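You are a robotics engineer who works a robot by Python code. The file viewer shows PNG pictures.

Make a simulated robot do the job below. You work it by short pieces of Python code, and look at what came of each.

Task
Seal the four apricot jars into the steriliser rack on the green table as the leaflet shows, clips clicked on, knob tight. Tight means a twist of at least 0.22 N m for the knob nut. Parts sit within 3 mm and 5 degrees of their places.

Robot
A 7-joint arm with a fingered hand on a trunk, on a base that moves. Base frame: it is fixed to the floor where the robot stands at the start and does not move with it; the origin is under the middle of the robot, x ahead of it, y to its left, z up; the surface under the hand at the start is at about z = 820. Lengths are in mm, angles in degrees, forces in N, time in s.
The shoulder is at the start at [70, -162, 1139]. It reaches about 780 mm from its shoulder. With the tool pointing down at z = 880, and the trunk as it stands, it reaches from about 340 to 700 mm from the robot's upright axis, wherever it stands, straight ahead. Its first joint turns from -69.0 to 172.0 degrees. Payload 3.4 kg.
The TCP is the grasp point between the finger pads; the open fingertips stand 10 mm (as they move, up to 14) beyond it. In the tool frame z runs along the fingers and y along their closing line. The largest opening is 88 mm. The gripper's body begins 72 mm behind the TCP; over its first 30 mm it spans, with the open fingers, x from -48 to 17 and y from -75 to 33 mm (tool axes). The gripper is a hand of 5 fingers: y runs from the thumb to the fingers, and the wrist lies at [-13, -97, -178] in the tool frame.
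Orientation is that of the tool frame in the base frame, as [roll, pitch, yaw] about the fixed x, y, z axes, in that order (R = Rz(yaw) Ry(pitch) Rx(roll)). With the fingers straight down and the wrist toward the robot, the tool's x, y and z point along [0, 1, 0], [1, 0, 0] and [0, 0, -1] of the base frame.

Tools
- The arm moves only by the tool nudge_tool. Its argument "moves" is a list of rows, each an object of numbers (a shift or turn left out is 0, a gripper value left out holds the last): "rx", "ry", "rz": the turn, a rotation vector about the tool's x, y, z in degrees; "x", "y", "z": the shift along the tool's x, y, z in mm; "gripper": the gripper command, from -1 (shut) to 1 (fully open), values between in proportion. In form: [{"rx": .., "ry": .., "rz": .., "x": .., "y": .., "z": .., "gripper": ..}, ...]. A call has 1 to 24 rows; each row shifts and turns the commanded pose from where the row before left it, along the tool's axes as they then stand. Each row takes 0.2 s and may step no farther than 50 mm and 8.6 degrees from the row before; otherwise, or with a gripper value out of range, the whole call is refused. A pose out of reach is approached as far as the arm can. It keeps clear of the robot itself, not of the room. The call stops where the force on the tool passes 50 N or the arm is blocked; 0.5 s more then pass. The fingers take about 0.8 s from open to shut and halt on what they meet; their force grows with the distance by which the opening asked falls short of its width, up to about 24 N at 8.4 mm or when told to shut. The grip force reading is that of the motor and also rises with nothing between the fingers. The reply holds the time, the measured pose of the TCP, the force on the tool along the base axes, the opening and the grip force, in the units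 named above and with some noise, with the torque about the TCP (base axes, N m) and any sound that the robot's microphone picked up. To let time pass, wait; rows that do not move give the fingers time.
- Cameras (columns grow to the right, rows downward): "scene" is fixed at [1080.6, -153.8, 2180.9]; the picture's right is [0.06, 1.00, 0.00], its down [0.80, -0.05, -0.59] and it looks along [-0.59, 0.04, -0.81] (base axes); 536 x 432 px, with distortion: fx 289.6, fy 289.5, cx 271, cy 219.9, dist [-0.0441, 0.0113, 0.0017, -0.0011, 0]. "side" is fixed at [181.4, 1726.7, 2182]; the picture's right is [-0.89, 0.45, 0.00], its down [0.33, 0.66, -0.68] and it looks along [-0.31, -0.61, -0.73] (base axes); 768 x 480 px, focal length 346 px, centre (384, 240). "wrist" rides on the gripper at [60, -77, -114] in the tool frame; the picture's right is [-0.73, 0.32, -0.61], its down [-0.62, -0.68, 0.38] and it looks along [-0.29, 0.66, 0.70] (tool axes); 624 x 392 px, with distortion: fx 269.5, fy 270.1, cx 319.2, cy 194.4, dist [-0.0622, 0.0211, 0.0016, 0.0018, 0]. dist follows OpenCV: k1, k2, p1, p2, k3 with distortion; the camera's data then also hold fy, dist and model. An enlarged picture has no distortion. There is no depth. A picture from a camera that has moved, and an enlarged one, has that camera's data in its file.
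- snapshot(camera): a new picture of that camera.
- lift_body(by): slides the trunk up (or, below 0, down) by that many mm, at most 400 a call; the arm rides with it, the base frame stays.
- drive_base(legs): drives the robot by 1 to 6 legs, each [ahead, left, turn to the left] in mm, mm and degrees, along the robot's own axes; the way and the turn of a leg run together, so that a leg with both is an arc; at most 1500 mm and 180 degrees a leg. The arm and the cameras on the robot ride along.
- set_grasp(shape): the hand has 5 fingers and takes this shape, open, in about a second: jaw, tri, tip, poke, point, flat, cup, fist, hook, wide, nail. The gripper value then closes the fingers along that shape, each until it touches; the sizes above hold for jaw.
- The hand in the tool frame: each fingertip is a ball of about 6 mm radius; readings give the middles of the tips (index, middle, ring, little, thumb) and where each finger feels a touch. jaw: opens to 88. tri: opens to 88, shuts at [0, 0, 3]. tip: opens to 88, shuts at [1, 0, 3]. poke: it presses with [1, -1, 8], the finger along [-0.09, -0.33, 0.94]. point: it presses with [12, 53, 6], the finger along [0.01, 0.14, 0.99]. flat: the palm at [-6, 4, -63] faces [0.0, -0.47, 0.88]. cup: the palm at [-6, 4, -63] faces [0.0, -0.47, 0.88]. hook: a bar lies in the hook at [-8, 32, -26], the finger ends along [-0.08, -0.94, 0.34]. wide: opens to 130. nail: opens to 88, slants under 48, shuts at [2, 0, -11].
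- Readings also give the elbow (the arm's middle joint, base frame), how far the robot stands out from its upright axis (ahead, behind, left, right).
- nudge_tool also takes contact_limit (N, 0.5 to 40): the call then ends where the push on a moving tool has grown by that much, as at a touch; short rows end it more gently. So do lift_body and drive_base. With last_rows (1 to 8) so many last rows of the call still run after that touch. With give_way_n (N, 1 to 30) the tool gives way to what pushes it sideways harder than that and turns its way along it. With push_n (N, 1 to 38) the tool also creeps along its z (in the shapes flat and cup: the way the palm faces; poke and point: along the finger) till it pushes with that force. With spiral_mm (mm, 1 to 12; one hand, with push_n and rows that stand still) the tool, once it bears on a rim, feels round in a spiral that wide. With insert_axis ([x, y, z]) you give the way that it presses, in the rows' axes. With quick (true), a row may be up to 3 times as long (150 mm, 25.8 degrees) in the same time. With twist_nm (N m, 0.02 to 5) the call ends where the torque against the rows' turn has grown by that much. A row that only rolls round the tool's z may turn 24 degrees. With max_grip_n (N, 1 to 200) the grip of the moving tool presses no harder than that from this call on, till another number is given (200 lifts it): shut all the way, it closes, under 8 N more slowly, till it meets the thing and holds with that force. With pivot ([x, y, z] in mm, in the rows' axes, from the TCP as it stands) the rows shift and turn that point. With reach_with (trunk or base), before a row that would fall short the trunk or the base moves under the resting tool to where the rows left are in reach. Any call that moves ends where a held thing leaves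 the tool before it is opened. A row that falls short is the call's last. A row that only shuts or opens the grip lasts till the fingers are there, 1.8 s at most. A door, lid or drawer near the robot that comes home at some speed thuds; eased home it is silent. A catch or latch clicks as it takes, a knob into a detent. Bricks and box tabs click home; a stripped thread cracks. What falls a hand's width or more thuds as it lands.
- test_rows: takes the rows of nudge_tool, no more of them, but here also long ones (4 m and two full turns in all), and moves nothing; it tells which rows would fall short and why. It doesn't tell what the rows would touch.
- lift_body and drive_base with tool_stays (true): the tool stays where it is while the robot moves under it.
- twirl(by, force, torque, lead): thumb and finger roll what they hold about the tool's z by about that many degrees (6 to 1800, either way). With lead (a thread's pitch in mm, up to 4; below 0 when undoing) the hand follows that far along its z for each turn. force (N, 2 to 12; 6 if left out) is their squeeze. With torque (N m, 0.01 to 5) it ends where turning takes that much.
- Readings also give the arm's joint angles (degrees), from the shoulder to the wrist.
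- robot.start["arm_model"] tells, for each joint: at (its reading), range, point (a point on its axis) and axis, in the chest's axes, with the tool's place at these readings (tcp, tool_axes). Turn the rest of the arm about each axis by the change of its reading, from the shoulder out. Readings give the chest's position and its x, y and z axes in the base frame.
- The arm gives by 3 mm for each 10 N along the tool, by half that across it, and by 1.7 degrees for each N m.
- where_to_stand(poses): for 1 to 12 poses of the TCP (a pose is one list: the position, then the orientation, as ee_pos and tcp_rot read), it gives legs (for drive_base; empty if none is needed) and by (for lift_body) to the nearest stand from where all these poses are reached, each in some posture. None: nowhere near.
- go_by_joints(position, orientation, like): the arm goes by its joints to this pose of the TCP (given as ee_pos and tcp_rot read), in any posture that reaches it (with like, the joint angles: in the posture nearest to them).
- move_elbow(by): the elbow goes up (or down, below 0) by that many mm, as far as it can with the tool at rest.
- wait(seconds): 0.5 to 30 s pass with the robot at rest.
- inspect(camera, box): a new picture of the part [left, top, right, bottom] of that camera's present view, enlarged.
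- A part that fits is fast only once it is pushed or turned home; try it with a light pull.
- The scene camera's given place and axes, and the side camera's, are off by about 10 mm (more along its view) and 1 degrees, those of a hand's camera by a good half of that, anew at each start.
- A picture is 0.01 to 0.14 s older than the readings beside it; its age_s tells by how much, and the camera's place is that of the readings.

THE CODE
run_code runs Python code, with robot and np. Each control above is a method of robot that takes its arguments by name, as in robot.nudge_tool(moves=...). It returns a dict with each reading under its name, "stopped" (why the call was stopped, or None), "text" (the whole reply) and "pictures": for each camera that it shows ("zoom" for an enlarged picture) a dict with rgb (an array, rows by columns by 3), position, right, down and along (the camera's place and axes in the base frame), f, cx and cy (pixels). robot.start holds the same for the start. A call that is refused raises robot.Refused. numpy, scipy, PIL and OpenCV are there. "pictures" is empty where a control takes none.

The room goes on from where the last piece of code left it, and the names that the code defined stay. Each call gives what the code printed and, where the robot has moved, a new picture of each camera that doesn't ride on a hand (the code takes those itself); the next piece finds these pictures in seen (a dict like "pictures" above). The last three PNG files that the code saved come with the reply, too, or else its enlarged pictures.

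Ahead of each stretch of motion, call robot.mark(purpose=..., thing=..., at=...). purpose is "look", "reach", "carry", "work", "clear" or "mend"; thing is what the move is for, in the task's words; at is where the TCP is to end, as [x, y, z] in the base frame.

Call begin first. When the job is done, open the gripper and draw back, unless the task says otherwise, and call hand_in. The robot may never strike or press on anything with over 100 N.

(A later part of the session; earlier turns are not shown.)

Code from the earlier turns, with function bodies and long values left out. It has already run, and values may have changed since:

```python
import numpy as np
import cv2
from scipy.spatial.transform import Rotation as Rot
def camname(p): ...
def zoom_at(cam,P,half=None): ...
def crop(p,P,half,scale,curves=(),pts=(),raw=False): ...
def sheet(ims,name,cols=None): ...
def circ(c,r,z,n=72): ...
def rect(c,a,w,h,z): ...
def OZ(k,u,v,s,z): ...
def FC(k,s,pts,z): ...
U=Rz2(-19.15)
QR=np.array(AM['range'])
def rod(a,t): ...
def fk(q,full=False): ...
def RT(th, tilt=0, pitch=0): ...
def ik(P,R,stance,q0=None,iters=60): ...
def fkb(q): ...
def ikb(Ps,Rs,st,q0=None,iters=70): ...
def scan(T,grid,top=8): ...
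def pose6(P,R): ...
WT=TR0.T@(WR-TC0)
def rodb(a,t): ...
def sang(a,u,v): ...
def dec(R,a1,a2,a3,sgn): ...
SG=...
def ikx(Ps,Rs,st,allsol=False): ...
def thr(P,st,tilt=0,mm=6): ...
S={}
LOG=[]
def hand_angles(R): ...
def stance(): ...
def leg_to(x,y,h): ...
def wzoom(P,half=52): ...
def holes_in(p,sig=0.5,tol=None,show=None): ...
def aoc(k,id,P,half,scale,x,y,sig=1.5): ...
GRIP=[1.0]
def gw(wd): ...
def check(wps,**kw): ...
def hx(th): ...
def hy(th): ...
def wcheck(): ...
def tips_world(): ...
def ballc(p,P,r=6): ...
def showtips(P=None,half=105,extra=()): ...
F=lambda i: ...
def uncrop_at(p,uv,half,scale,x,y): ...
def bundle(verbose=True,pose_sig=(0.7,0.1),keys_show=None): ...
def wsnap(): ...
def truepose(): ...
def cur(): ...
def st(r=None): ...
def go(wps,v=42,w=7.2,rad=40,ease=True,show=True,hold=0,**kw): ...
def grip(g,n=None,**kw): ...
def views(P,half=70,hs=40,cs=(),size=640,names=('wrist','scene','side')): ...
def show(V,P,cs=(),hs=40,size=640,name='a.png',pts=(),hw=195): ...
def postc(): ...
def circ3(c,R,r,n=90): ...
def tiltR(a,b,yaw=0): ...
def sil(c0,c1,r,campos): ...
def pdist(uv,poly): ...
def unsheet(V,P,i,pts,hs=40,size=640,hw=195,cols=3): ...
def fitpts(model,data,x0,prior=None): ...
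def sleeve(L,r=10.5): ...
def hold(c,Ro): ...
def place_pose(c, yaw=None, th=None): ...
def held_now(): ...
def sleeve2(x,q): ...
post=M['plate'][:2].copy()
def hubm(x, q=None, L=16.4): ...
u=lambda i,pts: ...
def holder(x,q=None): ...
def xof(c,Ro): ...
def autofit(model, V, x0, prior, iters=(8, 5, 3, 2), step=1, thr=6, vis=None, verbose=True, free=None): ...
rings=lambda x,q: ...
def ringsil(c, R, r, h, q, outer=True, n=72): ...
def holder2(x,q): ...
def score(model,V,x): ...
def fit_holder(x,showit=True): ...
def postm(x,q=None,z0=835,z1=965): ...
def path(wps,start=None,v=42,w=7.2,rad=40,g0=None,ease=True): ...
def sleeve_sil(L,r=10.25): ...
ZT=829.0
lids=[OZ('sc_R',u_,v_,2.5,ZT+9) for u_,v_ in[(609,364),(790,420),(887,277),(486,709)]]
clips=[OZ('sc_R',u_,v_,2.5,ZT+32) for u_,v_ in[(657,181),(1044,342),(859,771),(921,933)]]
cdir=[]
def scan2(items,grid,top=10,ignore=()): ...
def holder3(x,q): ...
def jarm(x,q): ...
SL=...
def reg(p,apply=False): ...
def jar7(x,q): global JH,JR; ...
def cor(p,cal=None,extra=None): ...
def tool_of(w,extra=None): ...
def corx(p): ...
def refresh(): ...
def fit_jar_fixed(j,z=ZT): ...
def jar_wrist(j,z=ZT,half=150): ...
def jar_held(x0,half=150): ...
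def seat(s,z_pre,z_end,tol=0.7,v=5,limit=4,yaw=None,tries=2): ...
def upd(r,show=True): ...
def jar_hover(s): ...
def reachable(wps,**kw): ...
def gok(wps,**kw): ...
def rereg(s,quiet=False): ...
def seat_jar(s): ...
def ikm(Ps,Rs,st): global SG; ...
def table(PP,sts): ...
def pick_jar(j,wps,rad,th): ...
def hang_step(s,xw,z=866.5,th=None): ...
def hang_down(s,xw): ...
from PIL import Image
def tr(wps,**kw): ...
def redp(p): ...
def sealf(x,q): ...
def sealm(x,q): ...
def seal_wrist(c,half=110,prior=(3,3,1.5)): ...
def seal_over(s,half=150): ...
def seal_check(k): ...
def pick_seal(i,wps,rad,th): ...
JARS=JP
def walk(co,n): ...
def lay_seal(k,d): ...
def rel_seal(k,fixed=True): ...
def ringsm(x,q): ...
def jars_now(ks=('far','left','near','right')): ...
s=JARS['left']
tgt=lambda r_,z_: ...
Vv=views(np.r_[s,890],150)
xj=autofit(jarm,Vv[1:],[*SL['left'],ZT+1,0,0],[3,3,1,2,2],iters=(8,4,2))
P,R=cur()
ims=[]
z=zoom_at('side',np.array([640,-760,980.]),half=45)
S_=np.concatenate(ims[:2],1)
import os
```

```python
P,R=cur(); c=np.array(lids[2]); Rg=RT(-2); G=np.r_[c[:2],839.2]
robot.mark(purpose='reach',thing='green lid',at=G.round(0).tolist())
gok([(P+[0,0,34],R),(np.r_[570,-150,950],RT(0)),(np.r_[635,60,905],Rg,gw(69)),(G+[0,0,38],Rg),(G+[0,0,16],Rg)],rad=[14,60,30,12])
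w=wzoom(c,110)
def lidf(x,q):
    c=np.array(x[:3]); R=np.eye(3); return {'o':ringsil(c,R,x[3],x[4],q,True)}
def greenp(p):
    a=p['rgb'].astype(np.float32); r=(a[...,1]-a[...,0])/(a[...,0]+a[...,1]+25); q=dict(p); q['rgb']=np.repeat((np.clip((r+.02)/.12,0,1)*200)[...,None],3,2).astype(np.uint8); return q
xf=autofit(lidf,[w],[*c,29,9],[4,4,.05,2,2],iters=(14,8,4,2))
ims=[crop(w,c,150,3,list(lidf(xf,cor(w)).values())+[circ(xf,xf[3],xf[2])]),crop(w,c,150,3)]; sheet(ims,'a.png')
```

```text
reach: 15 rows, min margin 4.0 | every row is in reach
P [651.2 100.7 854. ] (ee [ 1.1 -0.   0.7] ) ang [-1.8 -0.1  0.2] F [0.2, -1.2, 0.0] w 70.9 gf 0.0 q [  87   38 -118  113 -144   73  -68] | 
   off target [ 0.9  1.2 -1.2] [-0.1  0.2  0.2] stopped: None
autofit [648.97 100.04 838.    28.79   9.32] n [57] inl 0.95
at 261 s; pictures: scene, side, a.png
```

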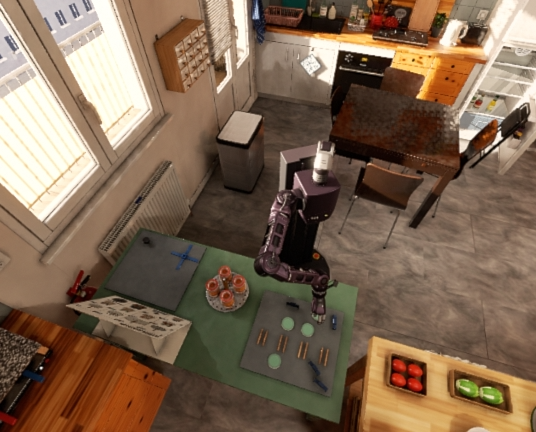

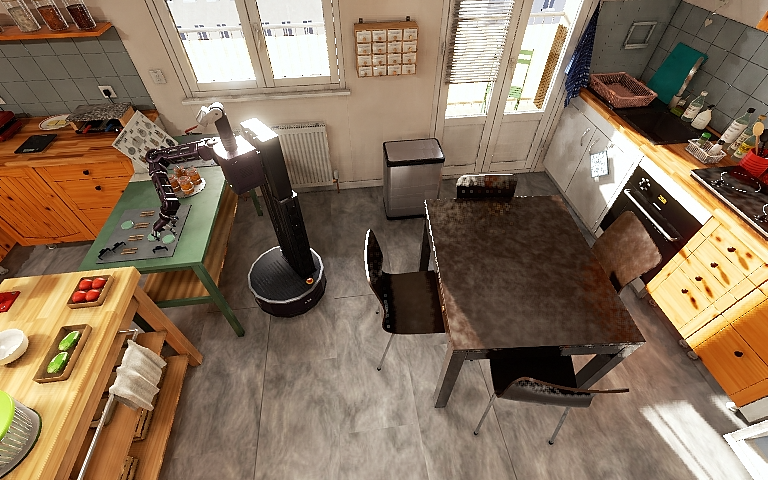

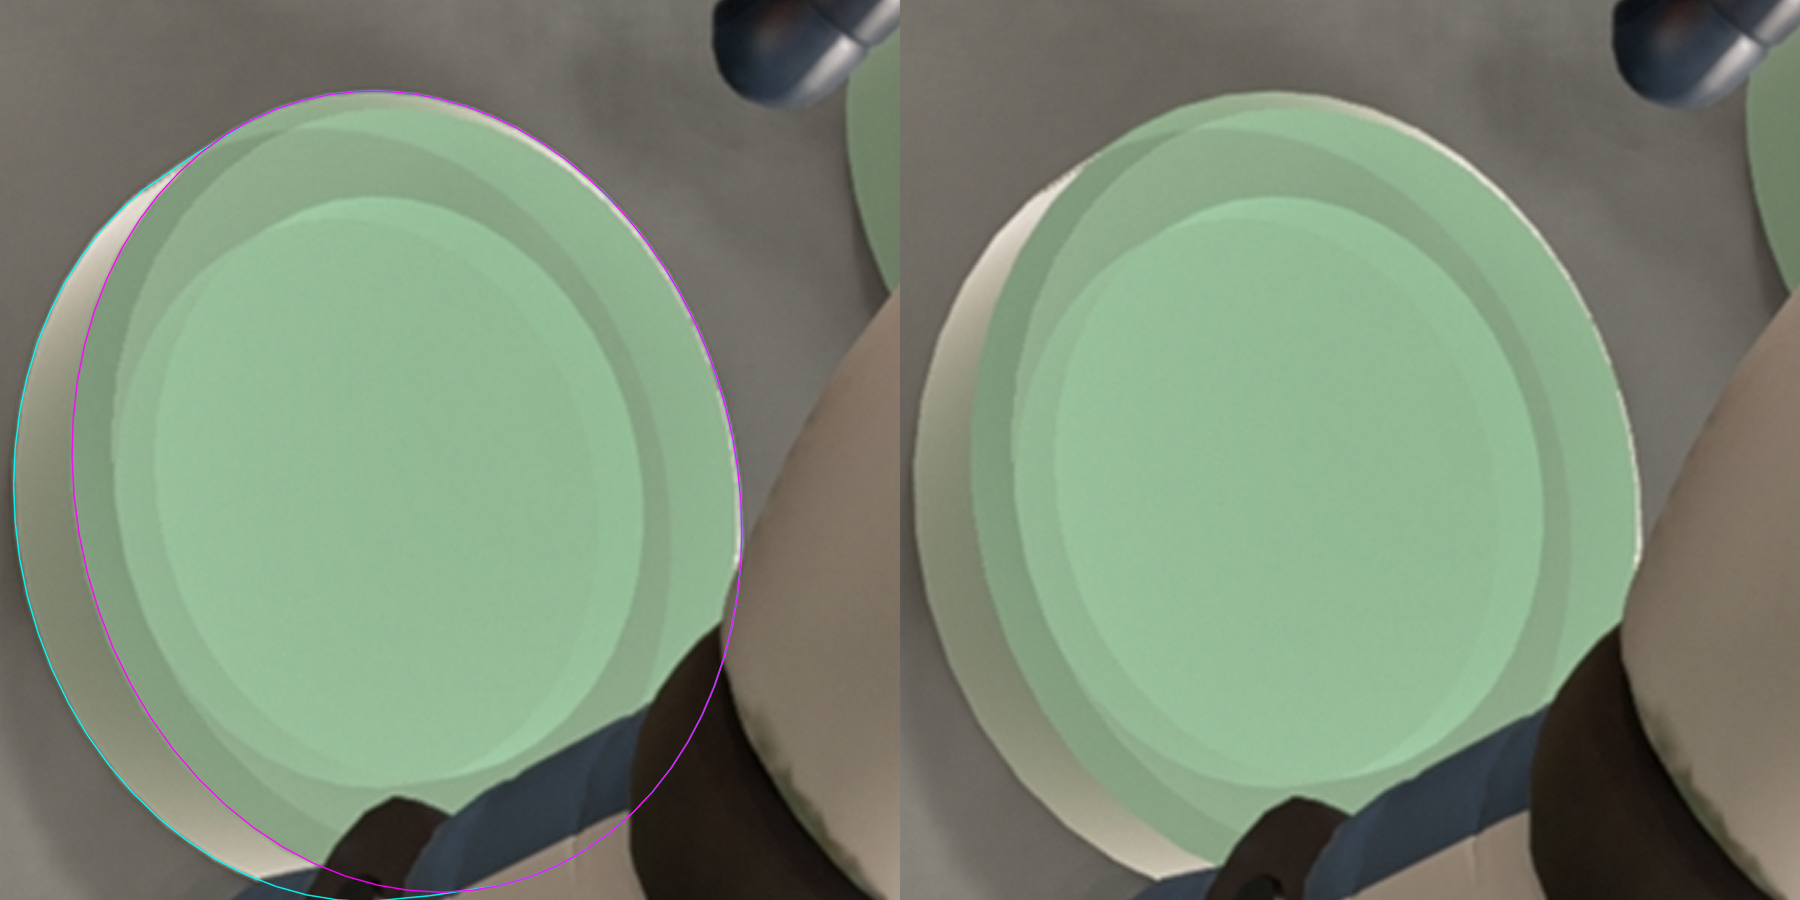

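```python
def lidg(x,q):
    c=np.array(x[:3]); R=np.eye(3)
    return {'t':circ(c,x[3],c[2]),'b':circ(c,x[3],c[2]-x[4]),'i0':circ(c,x[5],c[2]-x[6]),'i1':circ(c,x[5],c[2]-x[7])}
for a,b in ((3,9),(0,6),(4,9)):
    xg=autofit(lidg,[w],[*xf[:3],28.8,9.3,21.5,a,b],[2,2,.05,1,1,2,2,2],iters=(6,4,2),thr=2.5); print(score(lidg,[w],xg))
xg=autofit(lidg,[w],[*xf[:3],28.8,9.3,21.5,3,9],[2,2,.05,1,1,2,2,2],iters=(6,4,2),thr=2.5)
sheet([crop(w,c,150,3,list(lidg(xg,cor(w)).values()))],'a.png')
```

```text
autofit [648.89 100.05 838.    28.84   9.1   21.27   3.09   9.09] n [240] inl 0.94
10.848141
autofit [648.87 100.02 838.    28.85   9.11  22.25   1.1    4.52] n [213] inl 0.81
9.937621
autofit [648.89 100.05 838.    28.84   9.1   21.27   3.09   9.09] n [240] inl 0.93
10.847514
autofit [648.89 100.05 838.    28.84   9.1   21.27   3.09   9.09] n [240] inl 0.94
at 261 s; pictures: a.png
```

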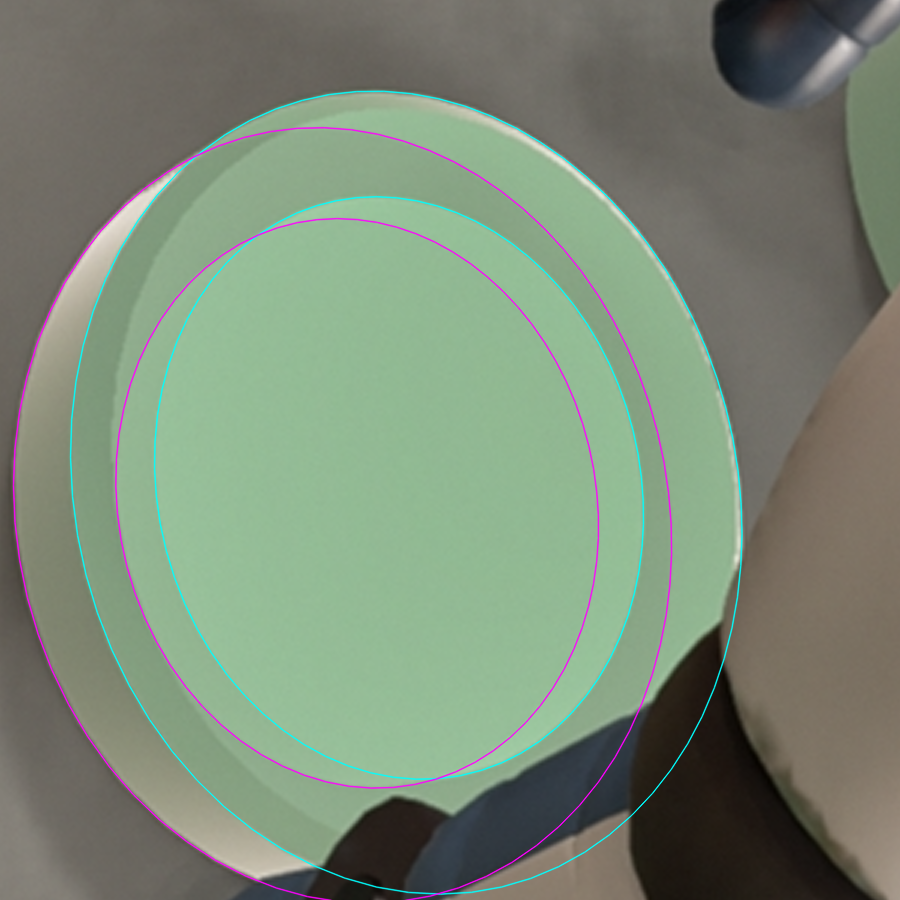

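```python
def lidm(x,q):
    R=tiltR(x[3],x[4]) if len(x)>3 else np.eye(3); c=np.array(x[:3]); up=R[:,2]
    return {'t':circ3(c,R,28.9,72),'b':circ3(c-9.05*up,R,28.9,72),'i0':circ3(c-3.05*up,R,21.35,60)}
def lid_wrist(c,half=110,prior=(3,3,1.5),it=(12,8,4,2)):
    w=wzoom(np.array(c[:3]),half); x=autofit(lidm,[w],list(c[:len(prior)]),list(prior),iters=it,thr=3); print('   in tool',(cur()[1].T@(x[:3]-cur()[0])).round(1)); return x,w
def take_lid(x,Rg):
    G=np.r_[x[:2],x[2]+1.5]
    go([(G+[0,0,7],Rg),(G,Rg)],v=5,rad=3,contact_limit=2.5,hold=1)
    x,w=lid_wrist(x,it=(6,4,2)); t=cur()[1].T@(x-cur()[0])
    ok=abs(t[0])<2.5 and abs(t[1])<3.5 and -.5<t[2]<2.9 and 'touch' not in S['text']
    if ok:
        grip(-1,7); x,w=lid_wrist([*x,0,0],prior=(3,3,1.5,3,3),it=(10,6,4,2)); hold(x[:3],tiltR(*x[3:5]))
    V=[w]+views(G,names=('scene','side')); show(V,x[:3],lambda z:list(lidm(x,cor(z)).values()),hs=60,size=560,name='b.png')
    return ok and S['grasp_force']>5 and 48<S['gripper_width']<58 and sum(isinstance(t,list) for t in S['touch'])>=3
x,w=lid_wrist(xg[:3],it=(4,2))
print(take_lid(x,Rg)); print(S['touch'])
```

```text
autofit [649.04  99.91 837.67] n [172] inl 0.94
   in tool [-0.9 -2.  16.3]
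P [646.7  99.9 841. ] (ee [2.3 0.2 0.7] ) ang [-1.9 -0.   0.3] F [0.6, 0.2, 0.7] w 70.9 gf 0.1 q [  85   38 -119  112 -146   72  -67] | 
   off target [-2.4 -0.   1.9] [-0.   0.3  0.1] stopped: None
autofit [648.79 100.66 837.94] n [169] inl 0.93
   in tool [0.9 2.1 3.1]
False
[[7.1, 26.7, 3.0], [-6.6, 28.5, 3.1], None, None, [0.0, -28.9, 3.4]]
at 264 s; pictures: scene, side, b.png
```

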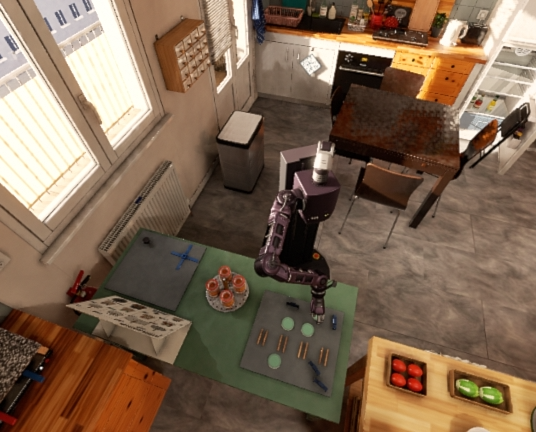

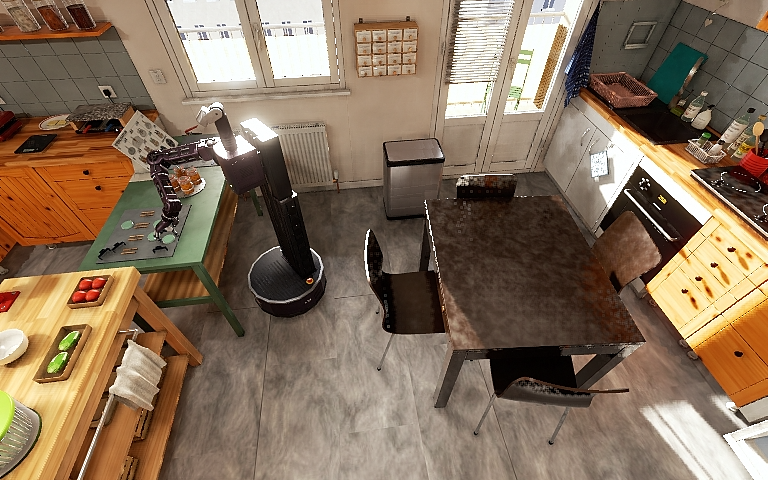

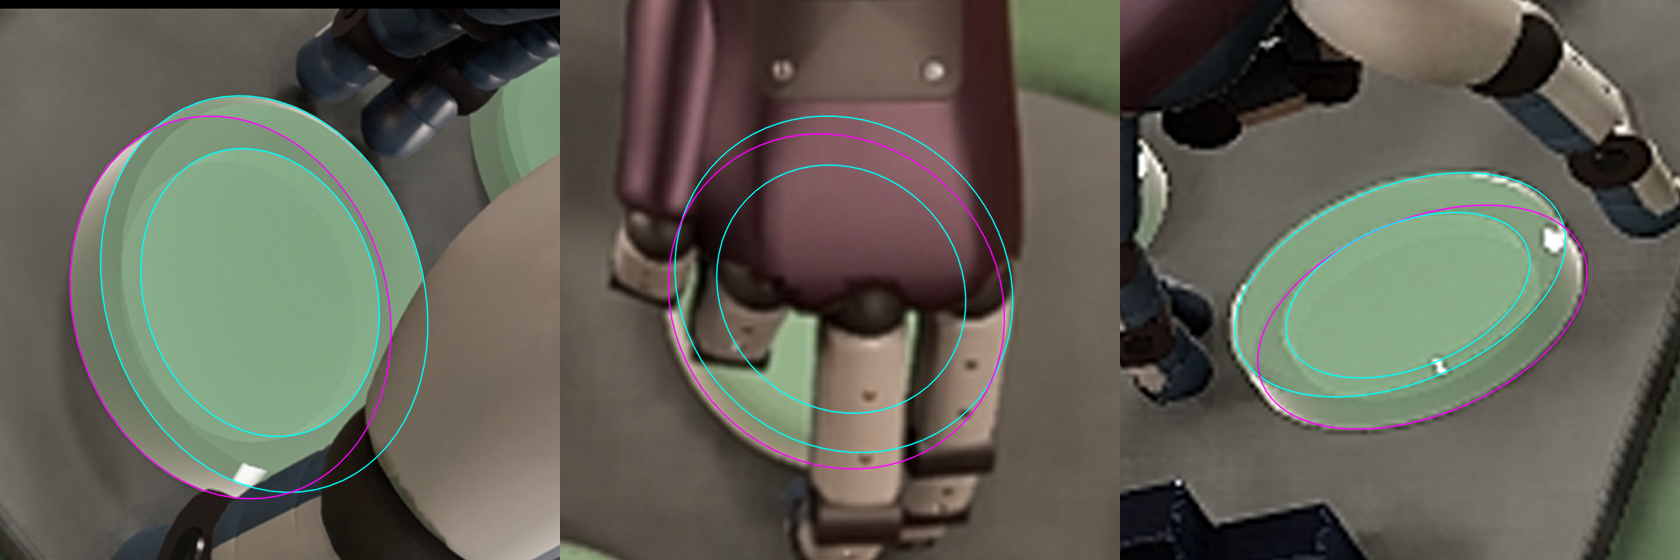

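```python
def ntouch():
    l=[l for l in S['text'].split('\n') if l.startswith('touch')]; return l[0].count('[')-1 if l else 0
def take_lid(x,Rg,down=True):
    G=np.r_[x[:2],x[2]+1.5]
    if down: go([(G+[0,0,7],Rg),(G+[0,0,.3],Rg)],v=5,rad=3,contact_limit=2.5,hold=1,show=False)
    x,w=lid_wrist(x,it=(8,4,2)); t=cur()[1].T@(x-cur()[0])
    if (abs(t[0])>2.2 or abs(t[1])>3 or t[2]>2.5) and not ntouch():
        P,R=cur(); go([(P+R@(t-[0,0,1.5])*[.65,.65,.8],R)],v=3,contact_limit=2.5,hold=1,show=False); x,w=lid_wrist(x,it=(8,4,2)); t=cur()[1].T@(x-cur()[0])
    ok=abs(t[0])<2.5 and abs(t[1])<3.5 and -.5<t[2]<2.7 and not ntouch()
    if ok:
        grip(-1,7); x,w=lid_wrist([*x,0,0],prior=(3,3,1.5,3,3),it=(10,6,4,2)); hold(x[:3],tiltR(*x[3:5]))
    V=[w]+views(G,names=('scene','side')); show(V,x[:3],lambda z:list(lidm(x,cor(z)).values()),hs=60,size=560,name='b.png')
    return ok and S['grasp_force']>5 and 48<S['gripper_width']<58 and ntouch()>=3
print(take_lid(np.array([648.8,100.6,837.9]),Rg,False))
```

```text
autofit [648.79 100.66 837.96] n [167] inl 0.93
   in tool [0.9 2.1 3.1]
autofit [648.98 100.55 838.92] n [155] inl 0.94
   in tool [-0.3  1.   1.3]
P [647.8 100.9 840.3] (ee [ 1.6 -0.3 -0.1] ) ang [-1.9 -0.1  0.3] F [0.5, -0.8, 0.3] w 53.8 gf 7.1 q [  85   38 -119  112 -146   72  -67] | mean force: [0.05, -0.04, -0.09] | touch: [[5.7, 26.9, 2.9], [-6.7, 27.7, 3.2], -, -, [0.3, -29.1, 3.4]]
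   tips [[7.0, 30.6, 2.4], [-7.5, 32.5, 2.9], [0.4, -35.0, 3.5]]
autofit [647.05  99.97 837.8   -0.01  -0.9 ] n [131] inl 0.88
   in tool [-0.9 -0.7  2.5]
in hand [-0.94 -0.72  2.51] [-0.001 -0.02  -1.   ]
True
at 266 s; pictures: scene, side, b.png
```

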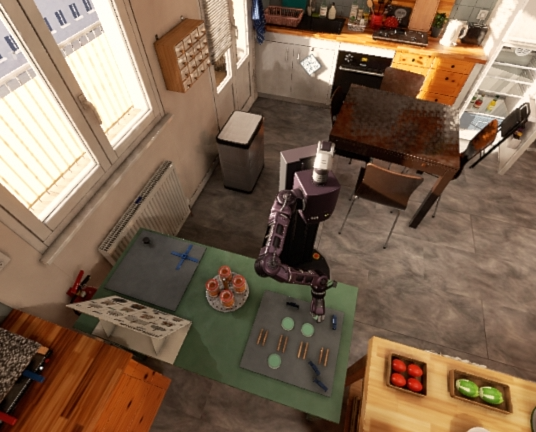

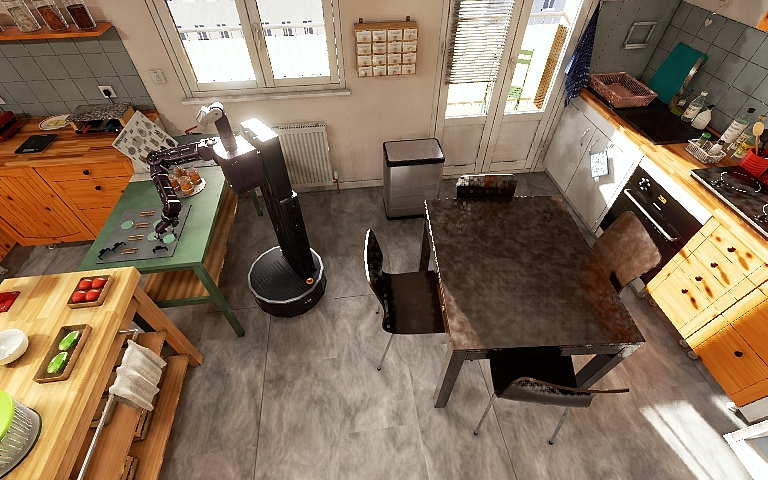

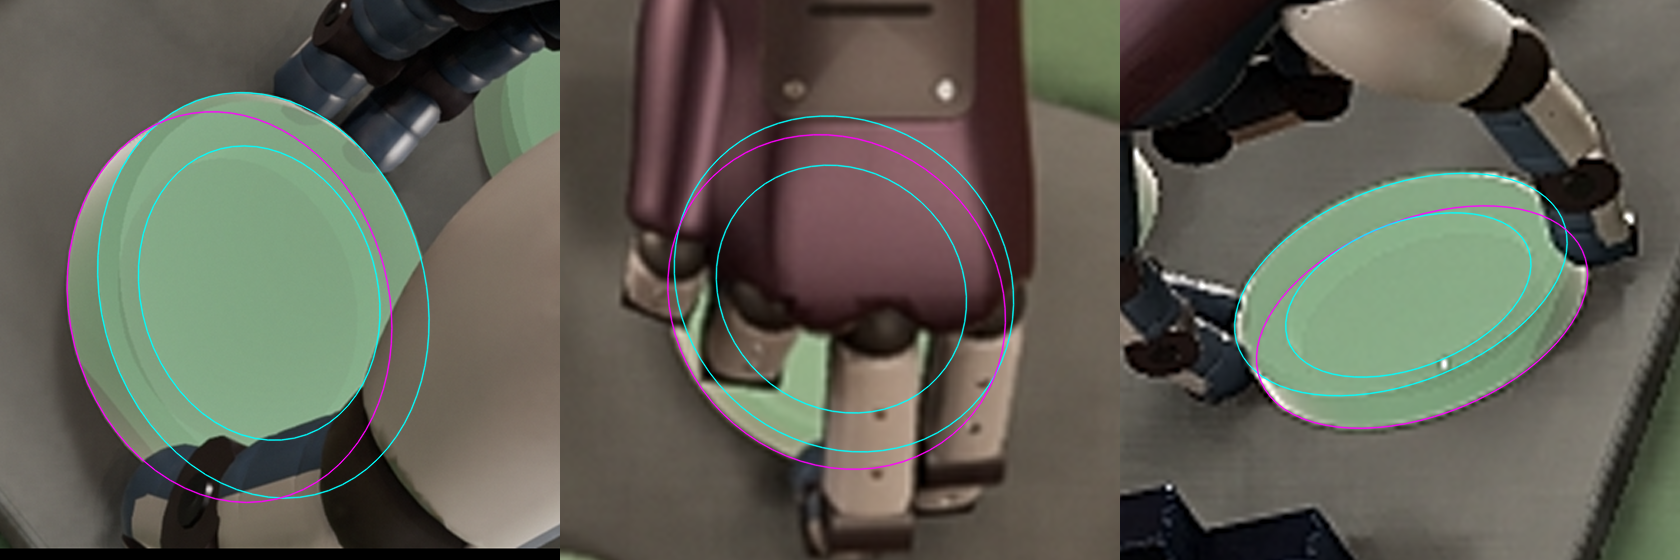

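```python
def rel_lid(k):
    s=JARS[k]; w=wzoom(np.r_[s,910],150); c,Ro=held_now()
    x=autofit(lidm,[w],xof(c,Ro)[:5],[1.5,1.5,1,3,3],iters=(8,5,3,2),thr=3); hold(x[:3],tiltR(*x[3:5]))
    V=[w]+views(np.r_[s,920],names=('scene','side'))
    cc=[]
    for o in ((0,0),(2,0),(-2,0),(0,2),(0,-2)):
        xj=autofit(jarm,[w],[*(s+o),ZT],[3,3,.7],iters=(10,6,4,2),verbose=False); cc.append((score(jarm,[w],xj),xj))
    xj=max(cc,key=lambda a:a[0])[1]; d=x[:3]-xj; print('wrist: jar',xj.round(1),'lid-jar',d.round(2))
    xs=autofit(lidm,V[1:],np.r_[s,ZT]+d,[3,3,3],iters=(10,6,4,2),thr=3,verbose=False); df=xs-np.r_[s,ZT]; print('fixed: lid-jar',df.round(2))
    show(V,np.r_[s,920],lambda z:list(lidm(x if camname(z)=='wrist' else xs,cor(z)).values())+list(jarm(xj if camname(z)=='wrist' else np.r_[s,ZT],cor(z)).values())[:4],hs=60,size=620,hw=170,name='b.png')
    return np.r_[.6*d[:2]+.4*df[:2],(df[2]+d[2])/2]
P,R=cur(); s=JARS['left']
robot.mark(purpose='carry',thing='green lid',at=[508,-273,936])
gok([(P+[0,0,42],R),(np.r_[590,-70,915],RT(-1)),(np.r_[535,-195,962],RT(0)),place_pose([*s,962],th=1),place_pose([*s,946],th=1)],v=40,rad=[25,60,30,12])
d=rel_lid('left')
```

```text
reach: 16 rows, min margin 2.0 | every row is in reach
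P [593.7 -57.6 912.8] (ee [2.2 1.7 0.5] ) ang [-1.1  0.3 -0.2] F [-0.3, 0.0, 0.2] w 27.6 gf 0.0 q [  96   76 -124  137 -150   68  -85] | stopped in row 9: the held thing left the tool; the commanded pose is now the measured one
   off target [ 85.3 214.3 -35.7] [ 0.4 -1.3 -2.1] stopped: stopped in row 9: the held thing left the tool; the commanded pose is now the measured one
Traceback (most recent call last):
  File "code143", line 14, in <module>
    gok([(P+[0,0,42],R),(np.r_[590,-70,915],RT(-1)),(np.r_[535,-195,962],RT(0)),place_pose([*s,962],th=1),place_pose([*s,946],th=1)],v=40,rad=[25,60,30,12])
    ~~~^^^^^^^^^^^^^^^^^^^^^^^^^^^^^^^^^^^^^^^^^^^^^^^^^^^^^^^^^^^^^^^^^^^^^^^^^^^^^^^^^^^^^^^^^^^^^^^^^^^^^^^^^^^^^^^^^^^^^^^^^^^^^^^^^^^^^^^^^^^^^^^^^^^^^
  File "code79", line 11, in gok
    if r['stopped'] or 'out of reach' in r['text']: raise RuntimeError('stopped')
                                                    ^^^^^^^^^^^^^^^^^^^^^^^^^^^^^
RuntimeError: stopped
at 268 s; pictures: scene, side
```

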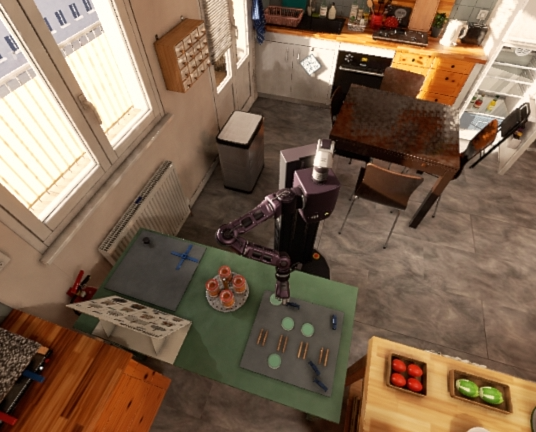

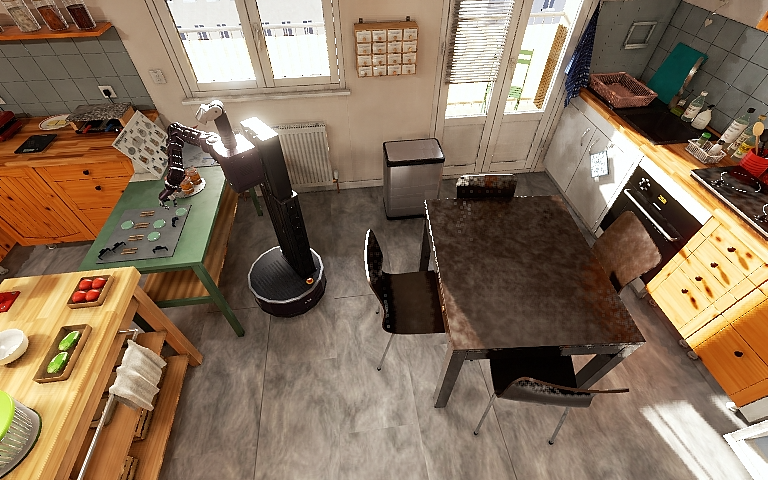

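```python
print(LOG[-1])
Pc=np.array([585,-70,835.]); Vv=views(Pc,200)
show(Vv,Pc,lambda z:[rect(clips[0],cdir[0],62,13.6,849)],hs=120,size=640,hw=200)
```

```text
t: 267.9
ee_pos: [595.9, -55.9, 913.3]
tcp_rot: [179.8, -0.4, 88.9]
force: [-0.3, 0.0, 0.2]
ft_torque: [-0.01, 0.0, -0.02]
gripper_width: 27.6
grasp_force: 0.0
shape: tri
fingertips: [[7.6, 18.7, 2.6], [-6.5, 19.6, 2.7], [-20.8, -5.5, -47.1], [-29.8, -6.6, -51.9], [-0.1, -19.1, 1.9]]
joint angles: [95.6, 76.3, -123.7, 137.0, -150.4, 68.4, -84.9]
elbow: [425.8, -299.6, 1189.4]
joints allow a turn about the tool's z of: [30.0, -50.0]
trunk travel left (down, up): [-681.0, 259.0]
robot x, y, heading: [144.6, 93.8, 15.5]
stands out: [446.0, 261.0, 261.0, 525.0]
chest position: [144.2, 94.4, 1194.1]
chest axes: [[0.9642, 0.2651, -0.0021], [-0.2651, 0.9642, 0.0013], [0.0024, -0.0007, 1.0]]
stopped in row 9: the held thing left the tool; the commanded pose is now the measured one
at 269 s; pictures: a.png
```

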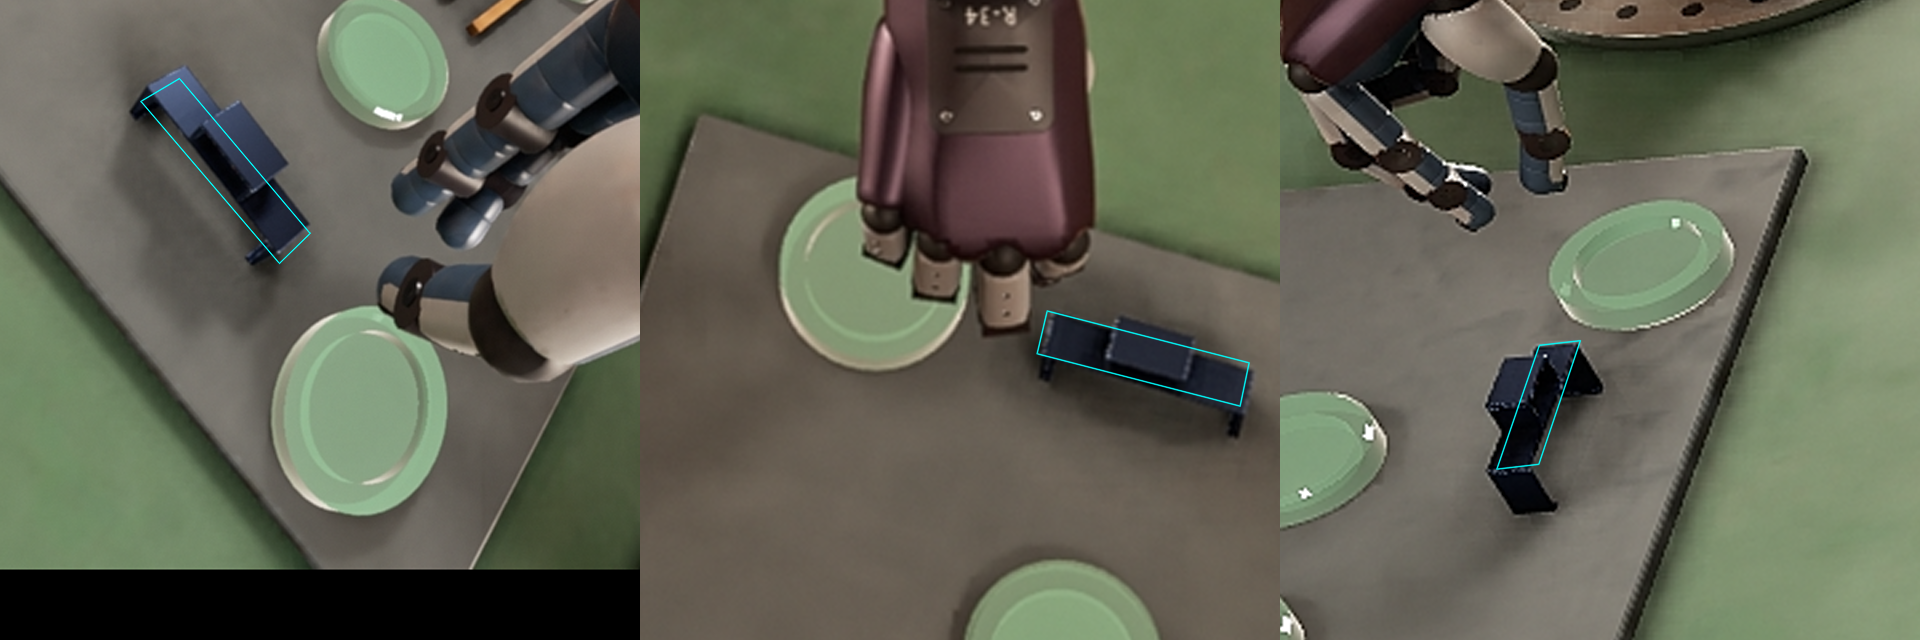

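```python
def lidu(x,q):
    c=np.array(x[:3]); return {'t':circ(c,28.9,c[2]),'b':circ(c,28.9,c[2]-9.05),'i0':circ(c,21.35,c[2]),'i1':circ(c,21.35,c[2]-6)}
q_=cor(Vv[2]); 
best=[]
for cx in range(560,590,6):
    for cy in range(-115,-85,6):
        best.append((score(lidu,Vv,[cx,cy,838]),cx,cy))
b=max(best); xl=autofit(lidu,Vv,[b[1],b[2],838],[5,5,.5],iters=(16,10,6,3,2),thr=3); print(b)
show(Vv,xl,lambda z:list(lidu(xl,cor(z)).values()),hs=60,size=600,hw=110)
print(QR)
ths=np.arange(-120,121,15); 
for nm,Pq in (('at lid',np.r_[xl[:2],838]),('at l2',np.r_[650,99,860]),('mid',np.r_[640,-60,900])):
    print(nm,'   ',*['%4d'%t for t in ths])
    for tl in range(-70,71,10):
        m=ikm([Pq]*len(ths),[RT(t,tl) for t in ths],stance())[2]; print('  %4d    '%tl,*['%4d'%v if v>0 else '   .' for v in m])
```

```text
autofit [569.81 -95.22 839.99] n [256, 239, 267] inl 0.57
(np.float32(27.44202), 572, -97)
[[ -66.  170.]
 [ -23.  147.]
 [-147.  147.]
 [   2.  144.]
 [-164.  164.]
 [ -81.   81.]
 [-172.  172.]]
at lid     -120 -105  -90  -75  -60  -45  -30  -15    0   15   30   45   60   75   90  105  120
   -70        .    .    .    .    .    .    .    .    .    .    .    .    .    .    .    .    .
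   -60        .    .    .    .    .    .    .    .    .    .    .    .    .    .    .    .    .
   -50        .    .    .    .    .    .    .    .    .    .    .    .    .    .    .    .   31
   -40        .    .    .    .    .    .    .    .    .    .    .    .    .    .    .    .   39
   -30        .    .    .    .    .    .    .    .    .    .    .    .    .    .    .   27   39
   -20        0    0    0    .    .    .    .    .    .    .    .    .    .    .    .    .   37
   -10        2    1    1    0    .    .    .    1    .    .    .    4    2    .    .    .    6
     0        2    1    0    .    .    .    2    .    .    .    6   16    .    .    .    .    .
    10        1    0    .    .    .    .    .    .    .    1   25    .    .    .    .    .    .
    20        .    .    .    .    .    .    .    .    .    7    .    .    .    .    .    .    .
    30        .    .    .    .    .    .    .    .    .    .    .    .    .    .    .    .    .
    40        .    .    .    .    .    .    .    .    .    .    .    .    .    .    .    .    .
    50        .    .    .    .    .    .    .    .    .    .    .    .    .    .    .    .    .
    60        .    .    .    .    .    .    .    .    .    .    .    .    .    .    .    .    .
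    70        .    .    .    .    .    .    .    .    .    .    .    .    .    .    .    .    .
at l2     -120 -105  -90  -75  -60  -45  -30  -15    0   15   30   45   60   75   90  105  120
   -70        .    .    .    .    .    .    .    .    .    .    .    .    .    .    .    .    .
   -60        .    .    .    .    .    .    .    .    .    .    .    .    .    .    .    .   30
   -50        .    .    .    .    .    .    .    .    .    .    .    .    .    .    .    .   39
   -40        .    .    .    .    .    .    .    .    0    1    1    3    .    .    .    .   29
   -30        .    .    .    .    .    .    1    2    3    4    7    3    .    7    7    4   17
   -20        .    .    .    .    0    3    4    6    7    9   12    7   13   17    9    1    7
   -10        .    .    .    2    4    5    6    8   10   15   13   17   25   14    .    .    0
     0        .    0    3    4    5    7    8   10   15   14   18   29   22    .    .    .    .
    10        .    2    4    5    5    6    9   13   11   15   26   34    .    .    .    .    .
    20        .    1    3    3    4    5    8    6    7   19   36   10    .    .    .    .    .
    30        .    0    1    1    1    2    2    .    5   24   39    .    .    .    .    .    .
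    40        .    .    .    .    .    .    .    .    .   28    6    .    .    .    .    .    .
    50        .    .    .    .    .    .    .    .    .   32    .    .    .    .    .    .    .
    60        .    .    .    .    .    .    .    .    .    .    .    .    .    .    .    .    .
    70        .    .    .    .    .    .    .    .    .    .    .    .    .    .    .    .    .
mid     -120 -105  -90  -75  -60  -45  -30  -15    0   15   30   45   60   75   90  105  120
   -70        .    .    .    .    .    .    .    .    .    .    .    .    .    .    .    .    .
   -60        .    .    .    .    .    .    .    .    .    .    .    .    .    .    .    .   41
   -50        .    .    .    .    .    .    .    .    .    .    .    .    .    .    .   31   41
   -40        .    .    .    .    .    .    .    .    .    .    .    .    .    .    .   32   42
   -30        .    .    .    .    .    .    .    .    0    3    1    3   10    0    .    .   37
   -20        .    .    .    .    .    .    0    2    4   11   11   17   11    .    .    .   16
   -10        .    .    .    0    1    1    3    5   11   16   19   23    .    .    .    .    .
     0        .    .    0    1    1    2    5   11   17   20   24    8    .    .    .    .    .
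    10        .    0    0    0    1    3    9   14   19   24   23    .    .    .    .    .    .
    20        .    .    .    .    0    5    7   11   21   29    0    .    .    .    .    .    .
    30        .    .    .    .    .    .    .    3   22   21    .    .    .    .    .    .    .
    40        .    .    .    .    .    .    .    .   20    .    .    .    .    .    .    .    .
    50        .    .    .    .    .    .    .    .    .    .    .    .    .    .    .    .    .
    60        .    .    .    .    .    .    .    .    .    .    .    .    .    .    .    .    .
    70        .    .    .    .    .    .    .    .    .    .    .    .    .    .    .    .    .
at 269 s; pictures: a.png
```

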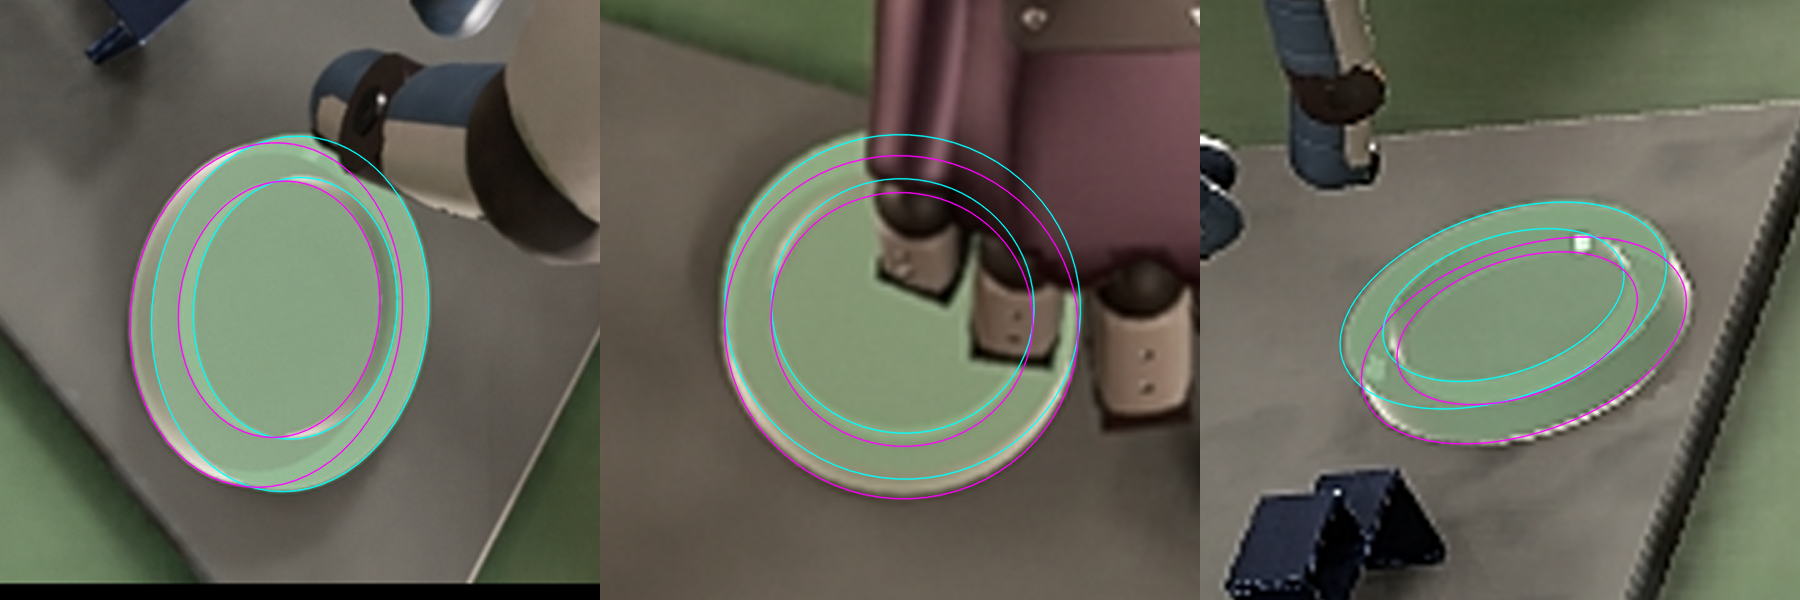

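```python
def ikall(Ps,Rs,st_):
    global SG
    s0=SG; Q=[];Mm=[]
    for sg in ((-1,1),(1,1),(-1,-1),(1,-1)):
        SG=sg; q,m=ikx(Ps,Rs,st_,True); Q.append(q); Mm.append(m)
    SG=s0; return np.concatenate(Q,1),np.concatenate(Mm,1)
def armpts(q,st_):
    p,R,ps,ax=fkb(np.atleast_2d(q)); Rb=Rot.from_euler('z',st_[2],degrees=True).as_matrix(); o=np.array([st_[0],st_[1],st_[3]])
    W=lambda a:a@Rb.T+o
    el=ps[:,3]; wr=p+R@WT; pts=[el*(1-a)+wr*a for a in np.linspace(0,1,6)]; rad=[60,55,50,48,48,52]
    for c,r_ in (((-13,-70,-142),42),((-14,-40,-108),38),((60,-77,-114),24),((-14,-5,-85),34)): pts.append(p+R@np.array(c,float)); rad.append(r_)
    return W(np.stack(pts,1)),np.array(rad)
def clear(q,st_):
    p,r_=armpts(q,st_); u=p[...,:2]@U[:,0]
    d=np.hypot(np.maximum(383-u,0),np.maximum(p[...,2]-829,0))-r_
    for c,rr,zt in [(SL[k],32,950) for k in SL]+[(post,9,981)]+[(c[:2],32,862) for c in clips]:
        d=np.minimum(d,np.hypot(np.maximum(np.linalg.norm(p[...,:2]-c,axis=-1)-rr,0),np.maximum(p[...,2]-zt,0))-r_)
    return d.min(1)
def bestq(P,R,st_,mm=5):
    q,m=ikall([P],[R],st_); q=q[0];m=m[0]; ok=m>mm
    if not ok.any(): return None
    q=q[ok];m=m[ok]; c=clear(q,st_); sc=np.minimum(m,c); b=sc.argmax(); return q[b],m[b],c[b]
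LP=np.r_[xl[:2],838]
for cz in (1193,1100):
  st_=(*stance()[:3],cz); print('chest',cz)
  for tl in (-50,40):
    for th in range(-180,180,15):
        b=bestq(LP,RT(th,tl),st_)
        if b is not None: print(tl,th,b[0].round(0),'margin',b[1].round(0),'clear',b[2].round(0))
```

```text
chest 1193
-50 -90 [  86.  -12.  139.   69.   11.   74. -107.] margin 7.0 clear 12.0
-50 45 [ -7.  67. -45. 133. -26. -70.  33.] margin 11.0 clear 12.0
-50 60 [  66.   77. -130.  132.  -37.  -63.   56.] margin 12.0 clear 12.0
-50 75 [  71.   84. -134.  127.  -51.  -42.   59.] margin 13.0 clear 12.0
-50 90 [  68.   89. -128.  121.  102.   23. -102.] margin 19.0 clear 12.0
-50 105 [-47.  76.   4. 113. -21.  16.   8.] margin 19.0 clear -19.0
-50 120 [  83.   87. -136.  104.    8.   31.  -21.] margin 11.0 clear -40.0
-50 135 [  72.   83. -121.   94.   -8.   47.  -13.] margin 26.0 clear -35.0
-50 150 [ 56.  78. -99.  85. -23.  63.  -8.] margin 18.0 clear -8.0
-50 165 [  85.   67. -138.   76.  -13.   73.  -23.] margin 8.0 clear 12.0
40 -45 [-13.  76. -41. 132. -19. -66. 159.] margin 12.0 clear 31.0
40 -30 [-35.  79. -18. 128. -23. -45. 155.] margin 16.0 clear 31.0
40 -15 [  63.   89. -121.  121.  138.   31.   -7.] margin 23.0 clear 22.0
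40 0 [-48.  79.   3. 114. -10.  -3. 127.] margin 18.0 clear -16.0
40 15 [  81.   87. -133.  105.   25.   15.   91.] margin 14.0 clear -36.0
40 30 [  77.   83. -126.   96.   -2.   29.  111.] margin 21.0 clear -31.0
40 45 [  67.   78. -112.   86.  -16.   45.  116.] margin 35.0 clear -4.0
40 60 [  61.   72. -101.   77.  -26.   60.  116.] margin 21.0 clear 19.0
40 75 [  82.   61. -133.   69.  -15.   68.  101.] margin 13.0 clear 31.0
chest 1100
-50 -90 [ 100.  -16.  140.   83.    6.   74. -112.] margin 7.0 clear 12.0
-50 90 [-48. 134. -33. 134. 106.  62. -81.] margin 10.0 clear 12.0
-50 105 [165.  68. 138. 125.  64.  28. -59.] margin 5.0 clear -19.0
-50 120 [ 120.  108. -141.  116.  133.  -43. -143.] margin 6.0 clear -40.0
-50 135 [  87.   95. -116.  107.  153.  -52. -166.] margin 6.0 clear -35.0
-50 150 [-42. 101.   4.  97. -14.  63.  -5.] margin 18.0 clear -8.0
-50 165 [-56. 119.   2.  89.  -0.  74. -26.] margin 7.0 clear 12.0
40 -15 [-47. 135. -33. 135. 126.  60.  38.] margin 9.0 clear 22.0
40 0 [ 158.   64.  142.  126.  -77.  -28. -143.] margin 5.0 clear -16.0
40 15 [ 121.  108. -142.  117.  110.  -32.    4.] margin 5.0 clear -36.0
40 30 [  81.   95. -110.  107.  145.  -35.  -31.] margin 19.0 clear -31.0
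40 45 [-40. 103.   0.  98. -10.  45. 121.] margin 26.0 clear -4.0
40 60 [-54. 121.  -0.  90.  10.  58.  98.] margin 12.0 clear 19.0
40 75 [ 102.   70. -137.   82.  -23.   72.  115.] margin 9.0 clear 31.0
at 269 s; pictures: none, as the robot has not moved
```

```python
FLIP=xl.copy()
P,R=cur(); c=np.array(lids[0]); Rg=RT(-2); G=np.r_[c[:2],839.2]
robot.mark(purpose='reach',thing='green lid',at=G.round(0).tolist())
GRIP[0]=gw(28)
gok([(np.r_[670,-48,900],Rg,gw(67)),(G+[0,0,36],Rg),(G+[0,0,15],Rg)],v=30,rad=[20,10],max_grip_n=200)
x,w=lid_wrist(c)
G=np.r_[x[:2],x[2]+1.5]
go([(G+[0,0,7],Rg),(G+[0,0,2],Rg),(G+[0,0,-5],Rg)],v=3,rad=2,contact_limit=2)
x,w=lid_wrist(x,it=(8,4,2)); print(S['text'])
V=[w]+views(G,names=('scene','side')); show(V,x[:3],lambda z:list(lidm(x,cor(z)).values()),hs=60,size=620)
```

```text
reach: 8 rows, min margin 8.0 | every row is in reach
P [687.6 -48.9 854.2] (ee [1.5 0.9 0.2] ) ang [-1.8  0.   0.1] F [-0.7, -1.0, -0.3] w 67.8 gf 0.0 q [  88   61 -122  110 -149   54  -84] | 
   off target [-1.2 -1.7 -0. ] [0.  0.1 0.2] stopped: None
autofit [687.41 -47.68 838.57] n [174] inl 0.97
   in tool [ 1.2 -0.2 15.6]
P [688.5 -46.3 838.3] (ee [1.3 0.3 0.1] ) ang [-2.3 -0.1  0. ] F [0.7, 1.3, 0.2] w 68.5 gf 0.0 q [  85   60 -122  108 -151   53  -82] | stopped in row 8: the force on the tool changed by as much as was asked; the commanded pose now lies on the row's line, as far along as the tool got
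   off target [1.  1.4 3.2] [-0.1  0.  -0.3] stopped: stopped in row 8: the force on the tool changed by as much as was asked; the commanded pose now lies on the row's line, as far along as the tool got
autofit [687.84 -47.38 838.4 ] n [140] inl 0.93
   in tool [-1.1 -0.6 -0.1]
t: 273.2
ee_pos: [689.8, -46.0, 838.4]
tcp_rot: [179.8, 0.1, 87.7]
force: [0.7, 1.3, 0.2]
ft_torque: [0.02, -0.05, 0.0]
gripper_width: 68.5
grasp_force: 0.0
shape: tri
fingertips: [[7.8, 39.7, 2.2], [-6.5, 40.2, 3.5], [-21.2, -6.1, -46.3], [-29.8, -6.6, -51.9], [0.3, -40.7, 2.7]]
joint angles: [84.9, 59.7, -121.9, 107.6, -151.2, 53.1, -81.7]
elbow: [488.0, -240.1, 1169.6]
joints allow a turn about the tool's z of: [120.0, -40.0]
trunk travel left (down, up): [-684.0, 256.0]
robot x, y, heading: [144.5, 93.7, 15.5]
stands out: [549.0, 261.0, 261.0, 492.0]
chest position: [143.7, 92.4, 1197.3]
chest axes: [[0.9642, 0.265, -0.0006], [-0.265, 0.9642, 0.002], [0.0011, -0.0018, 1.0]]
stopped in row 8: the force on the tool changed by as much as was asked; the commanded pose now lies on the row's line, as far along as the tool got
at 273 s; pictures: scene, side, a.png
```

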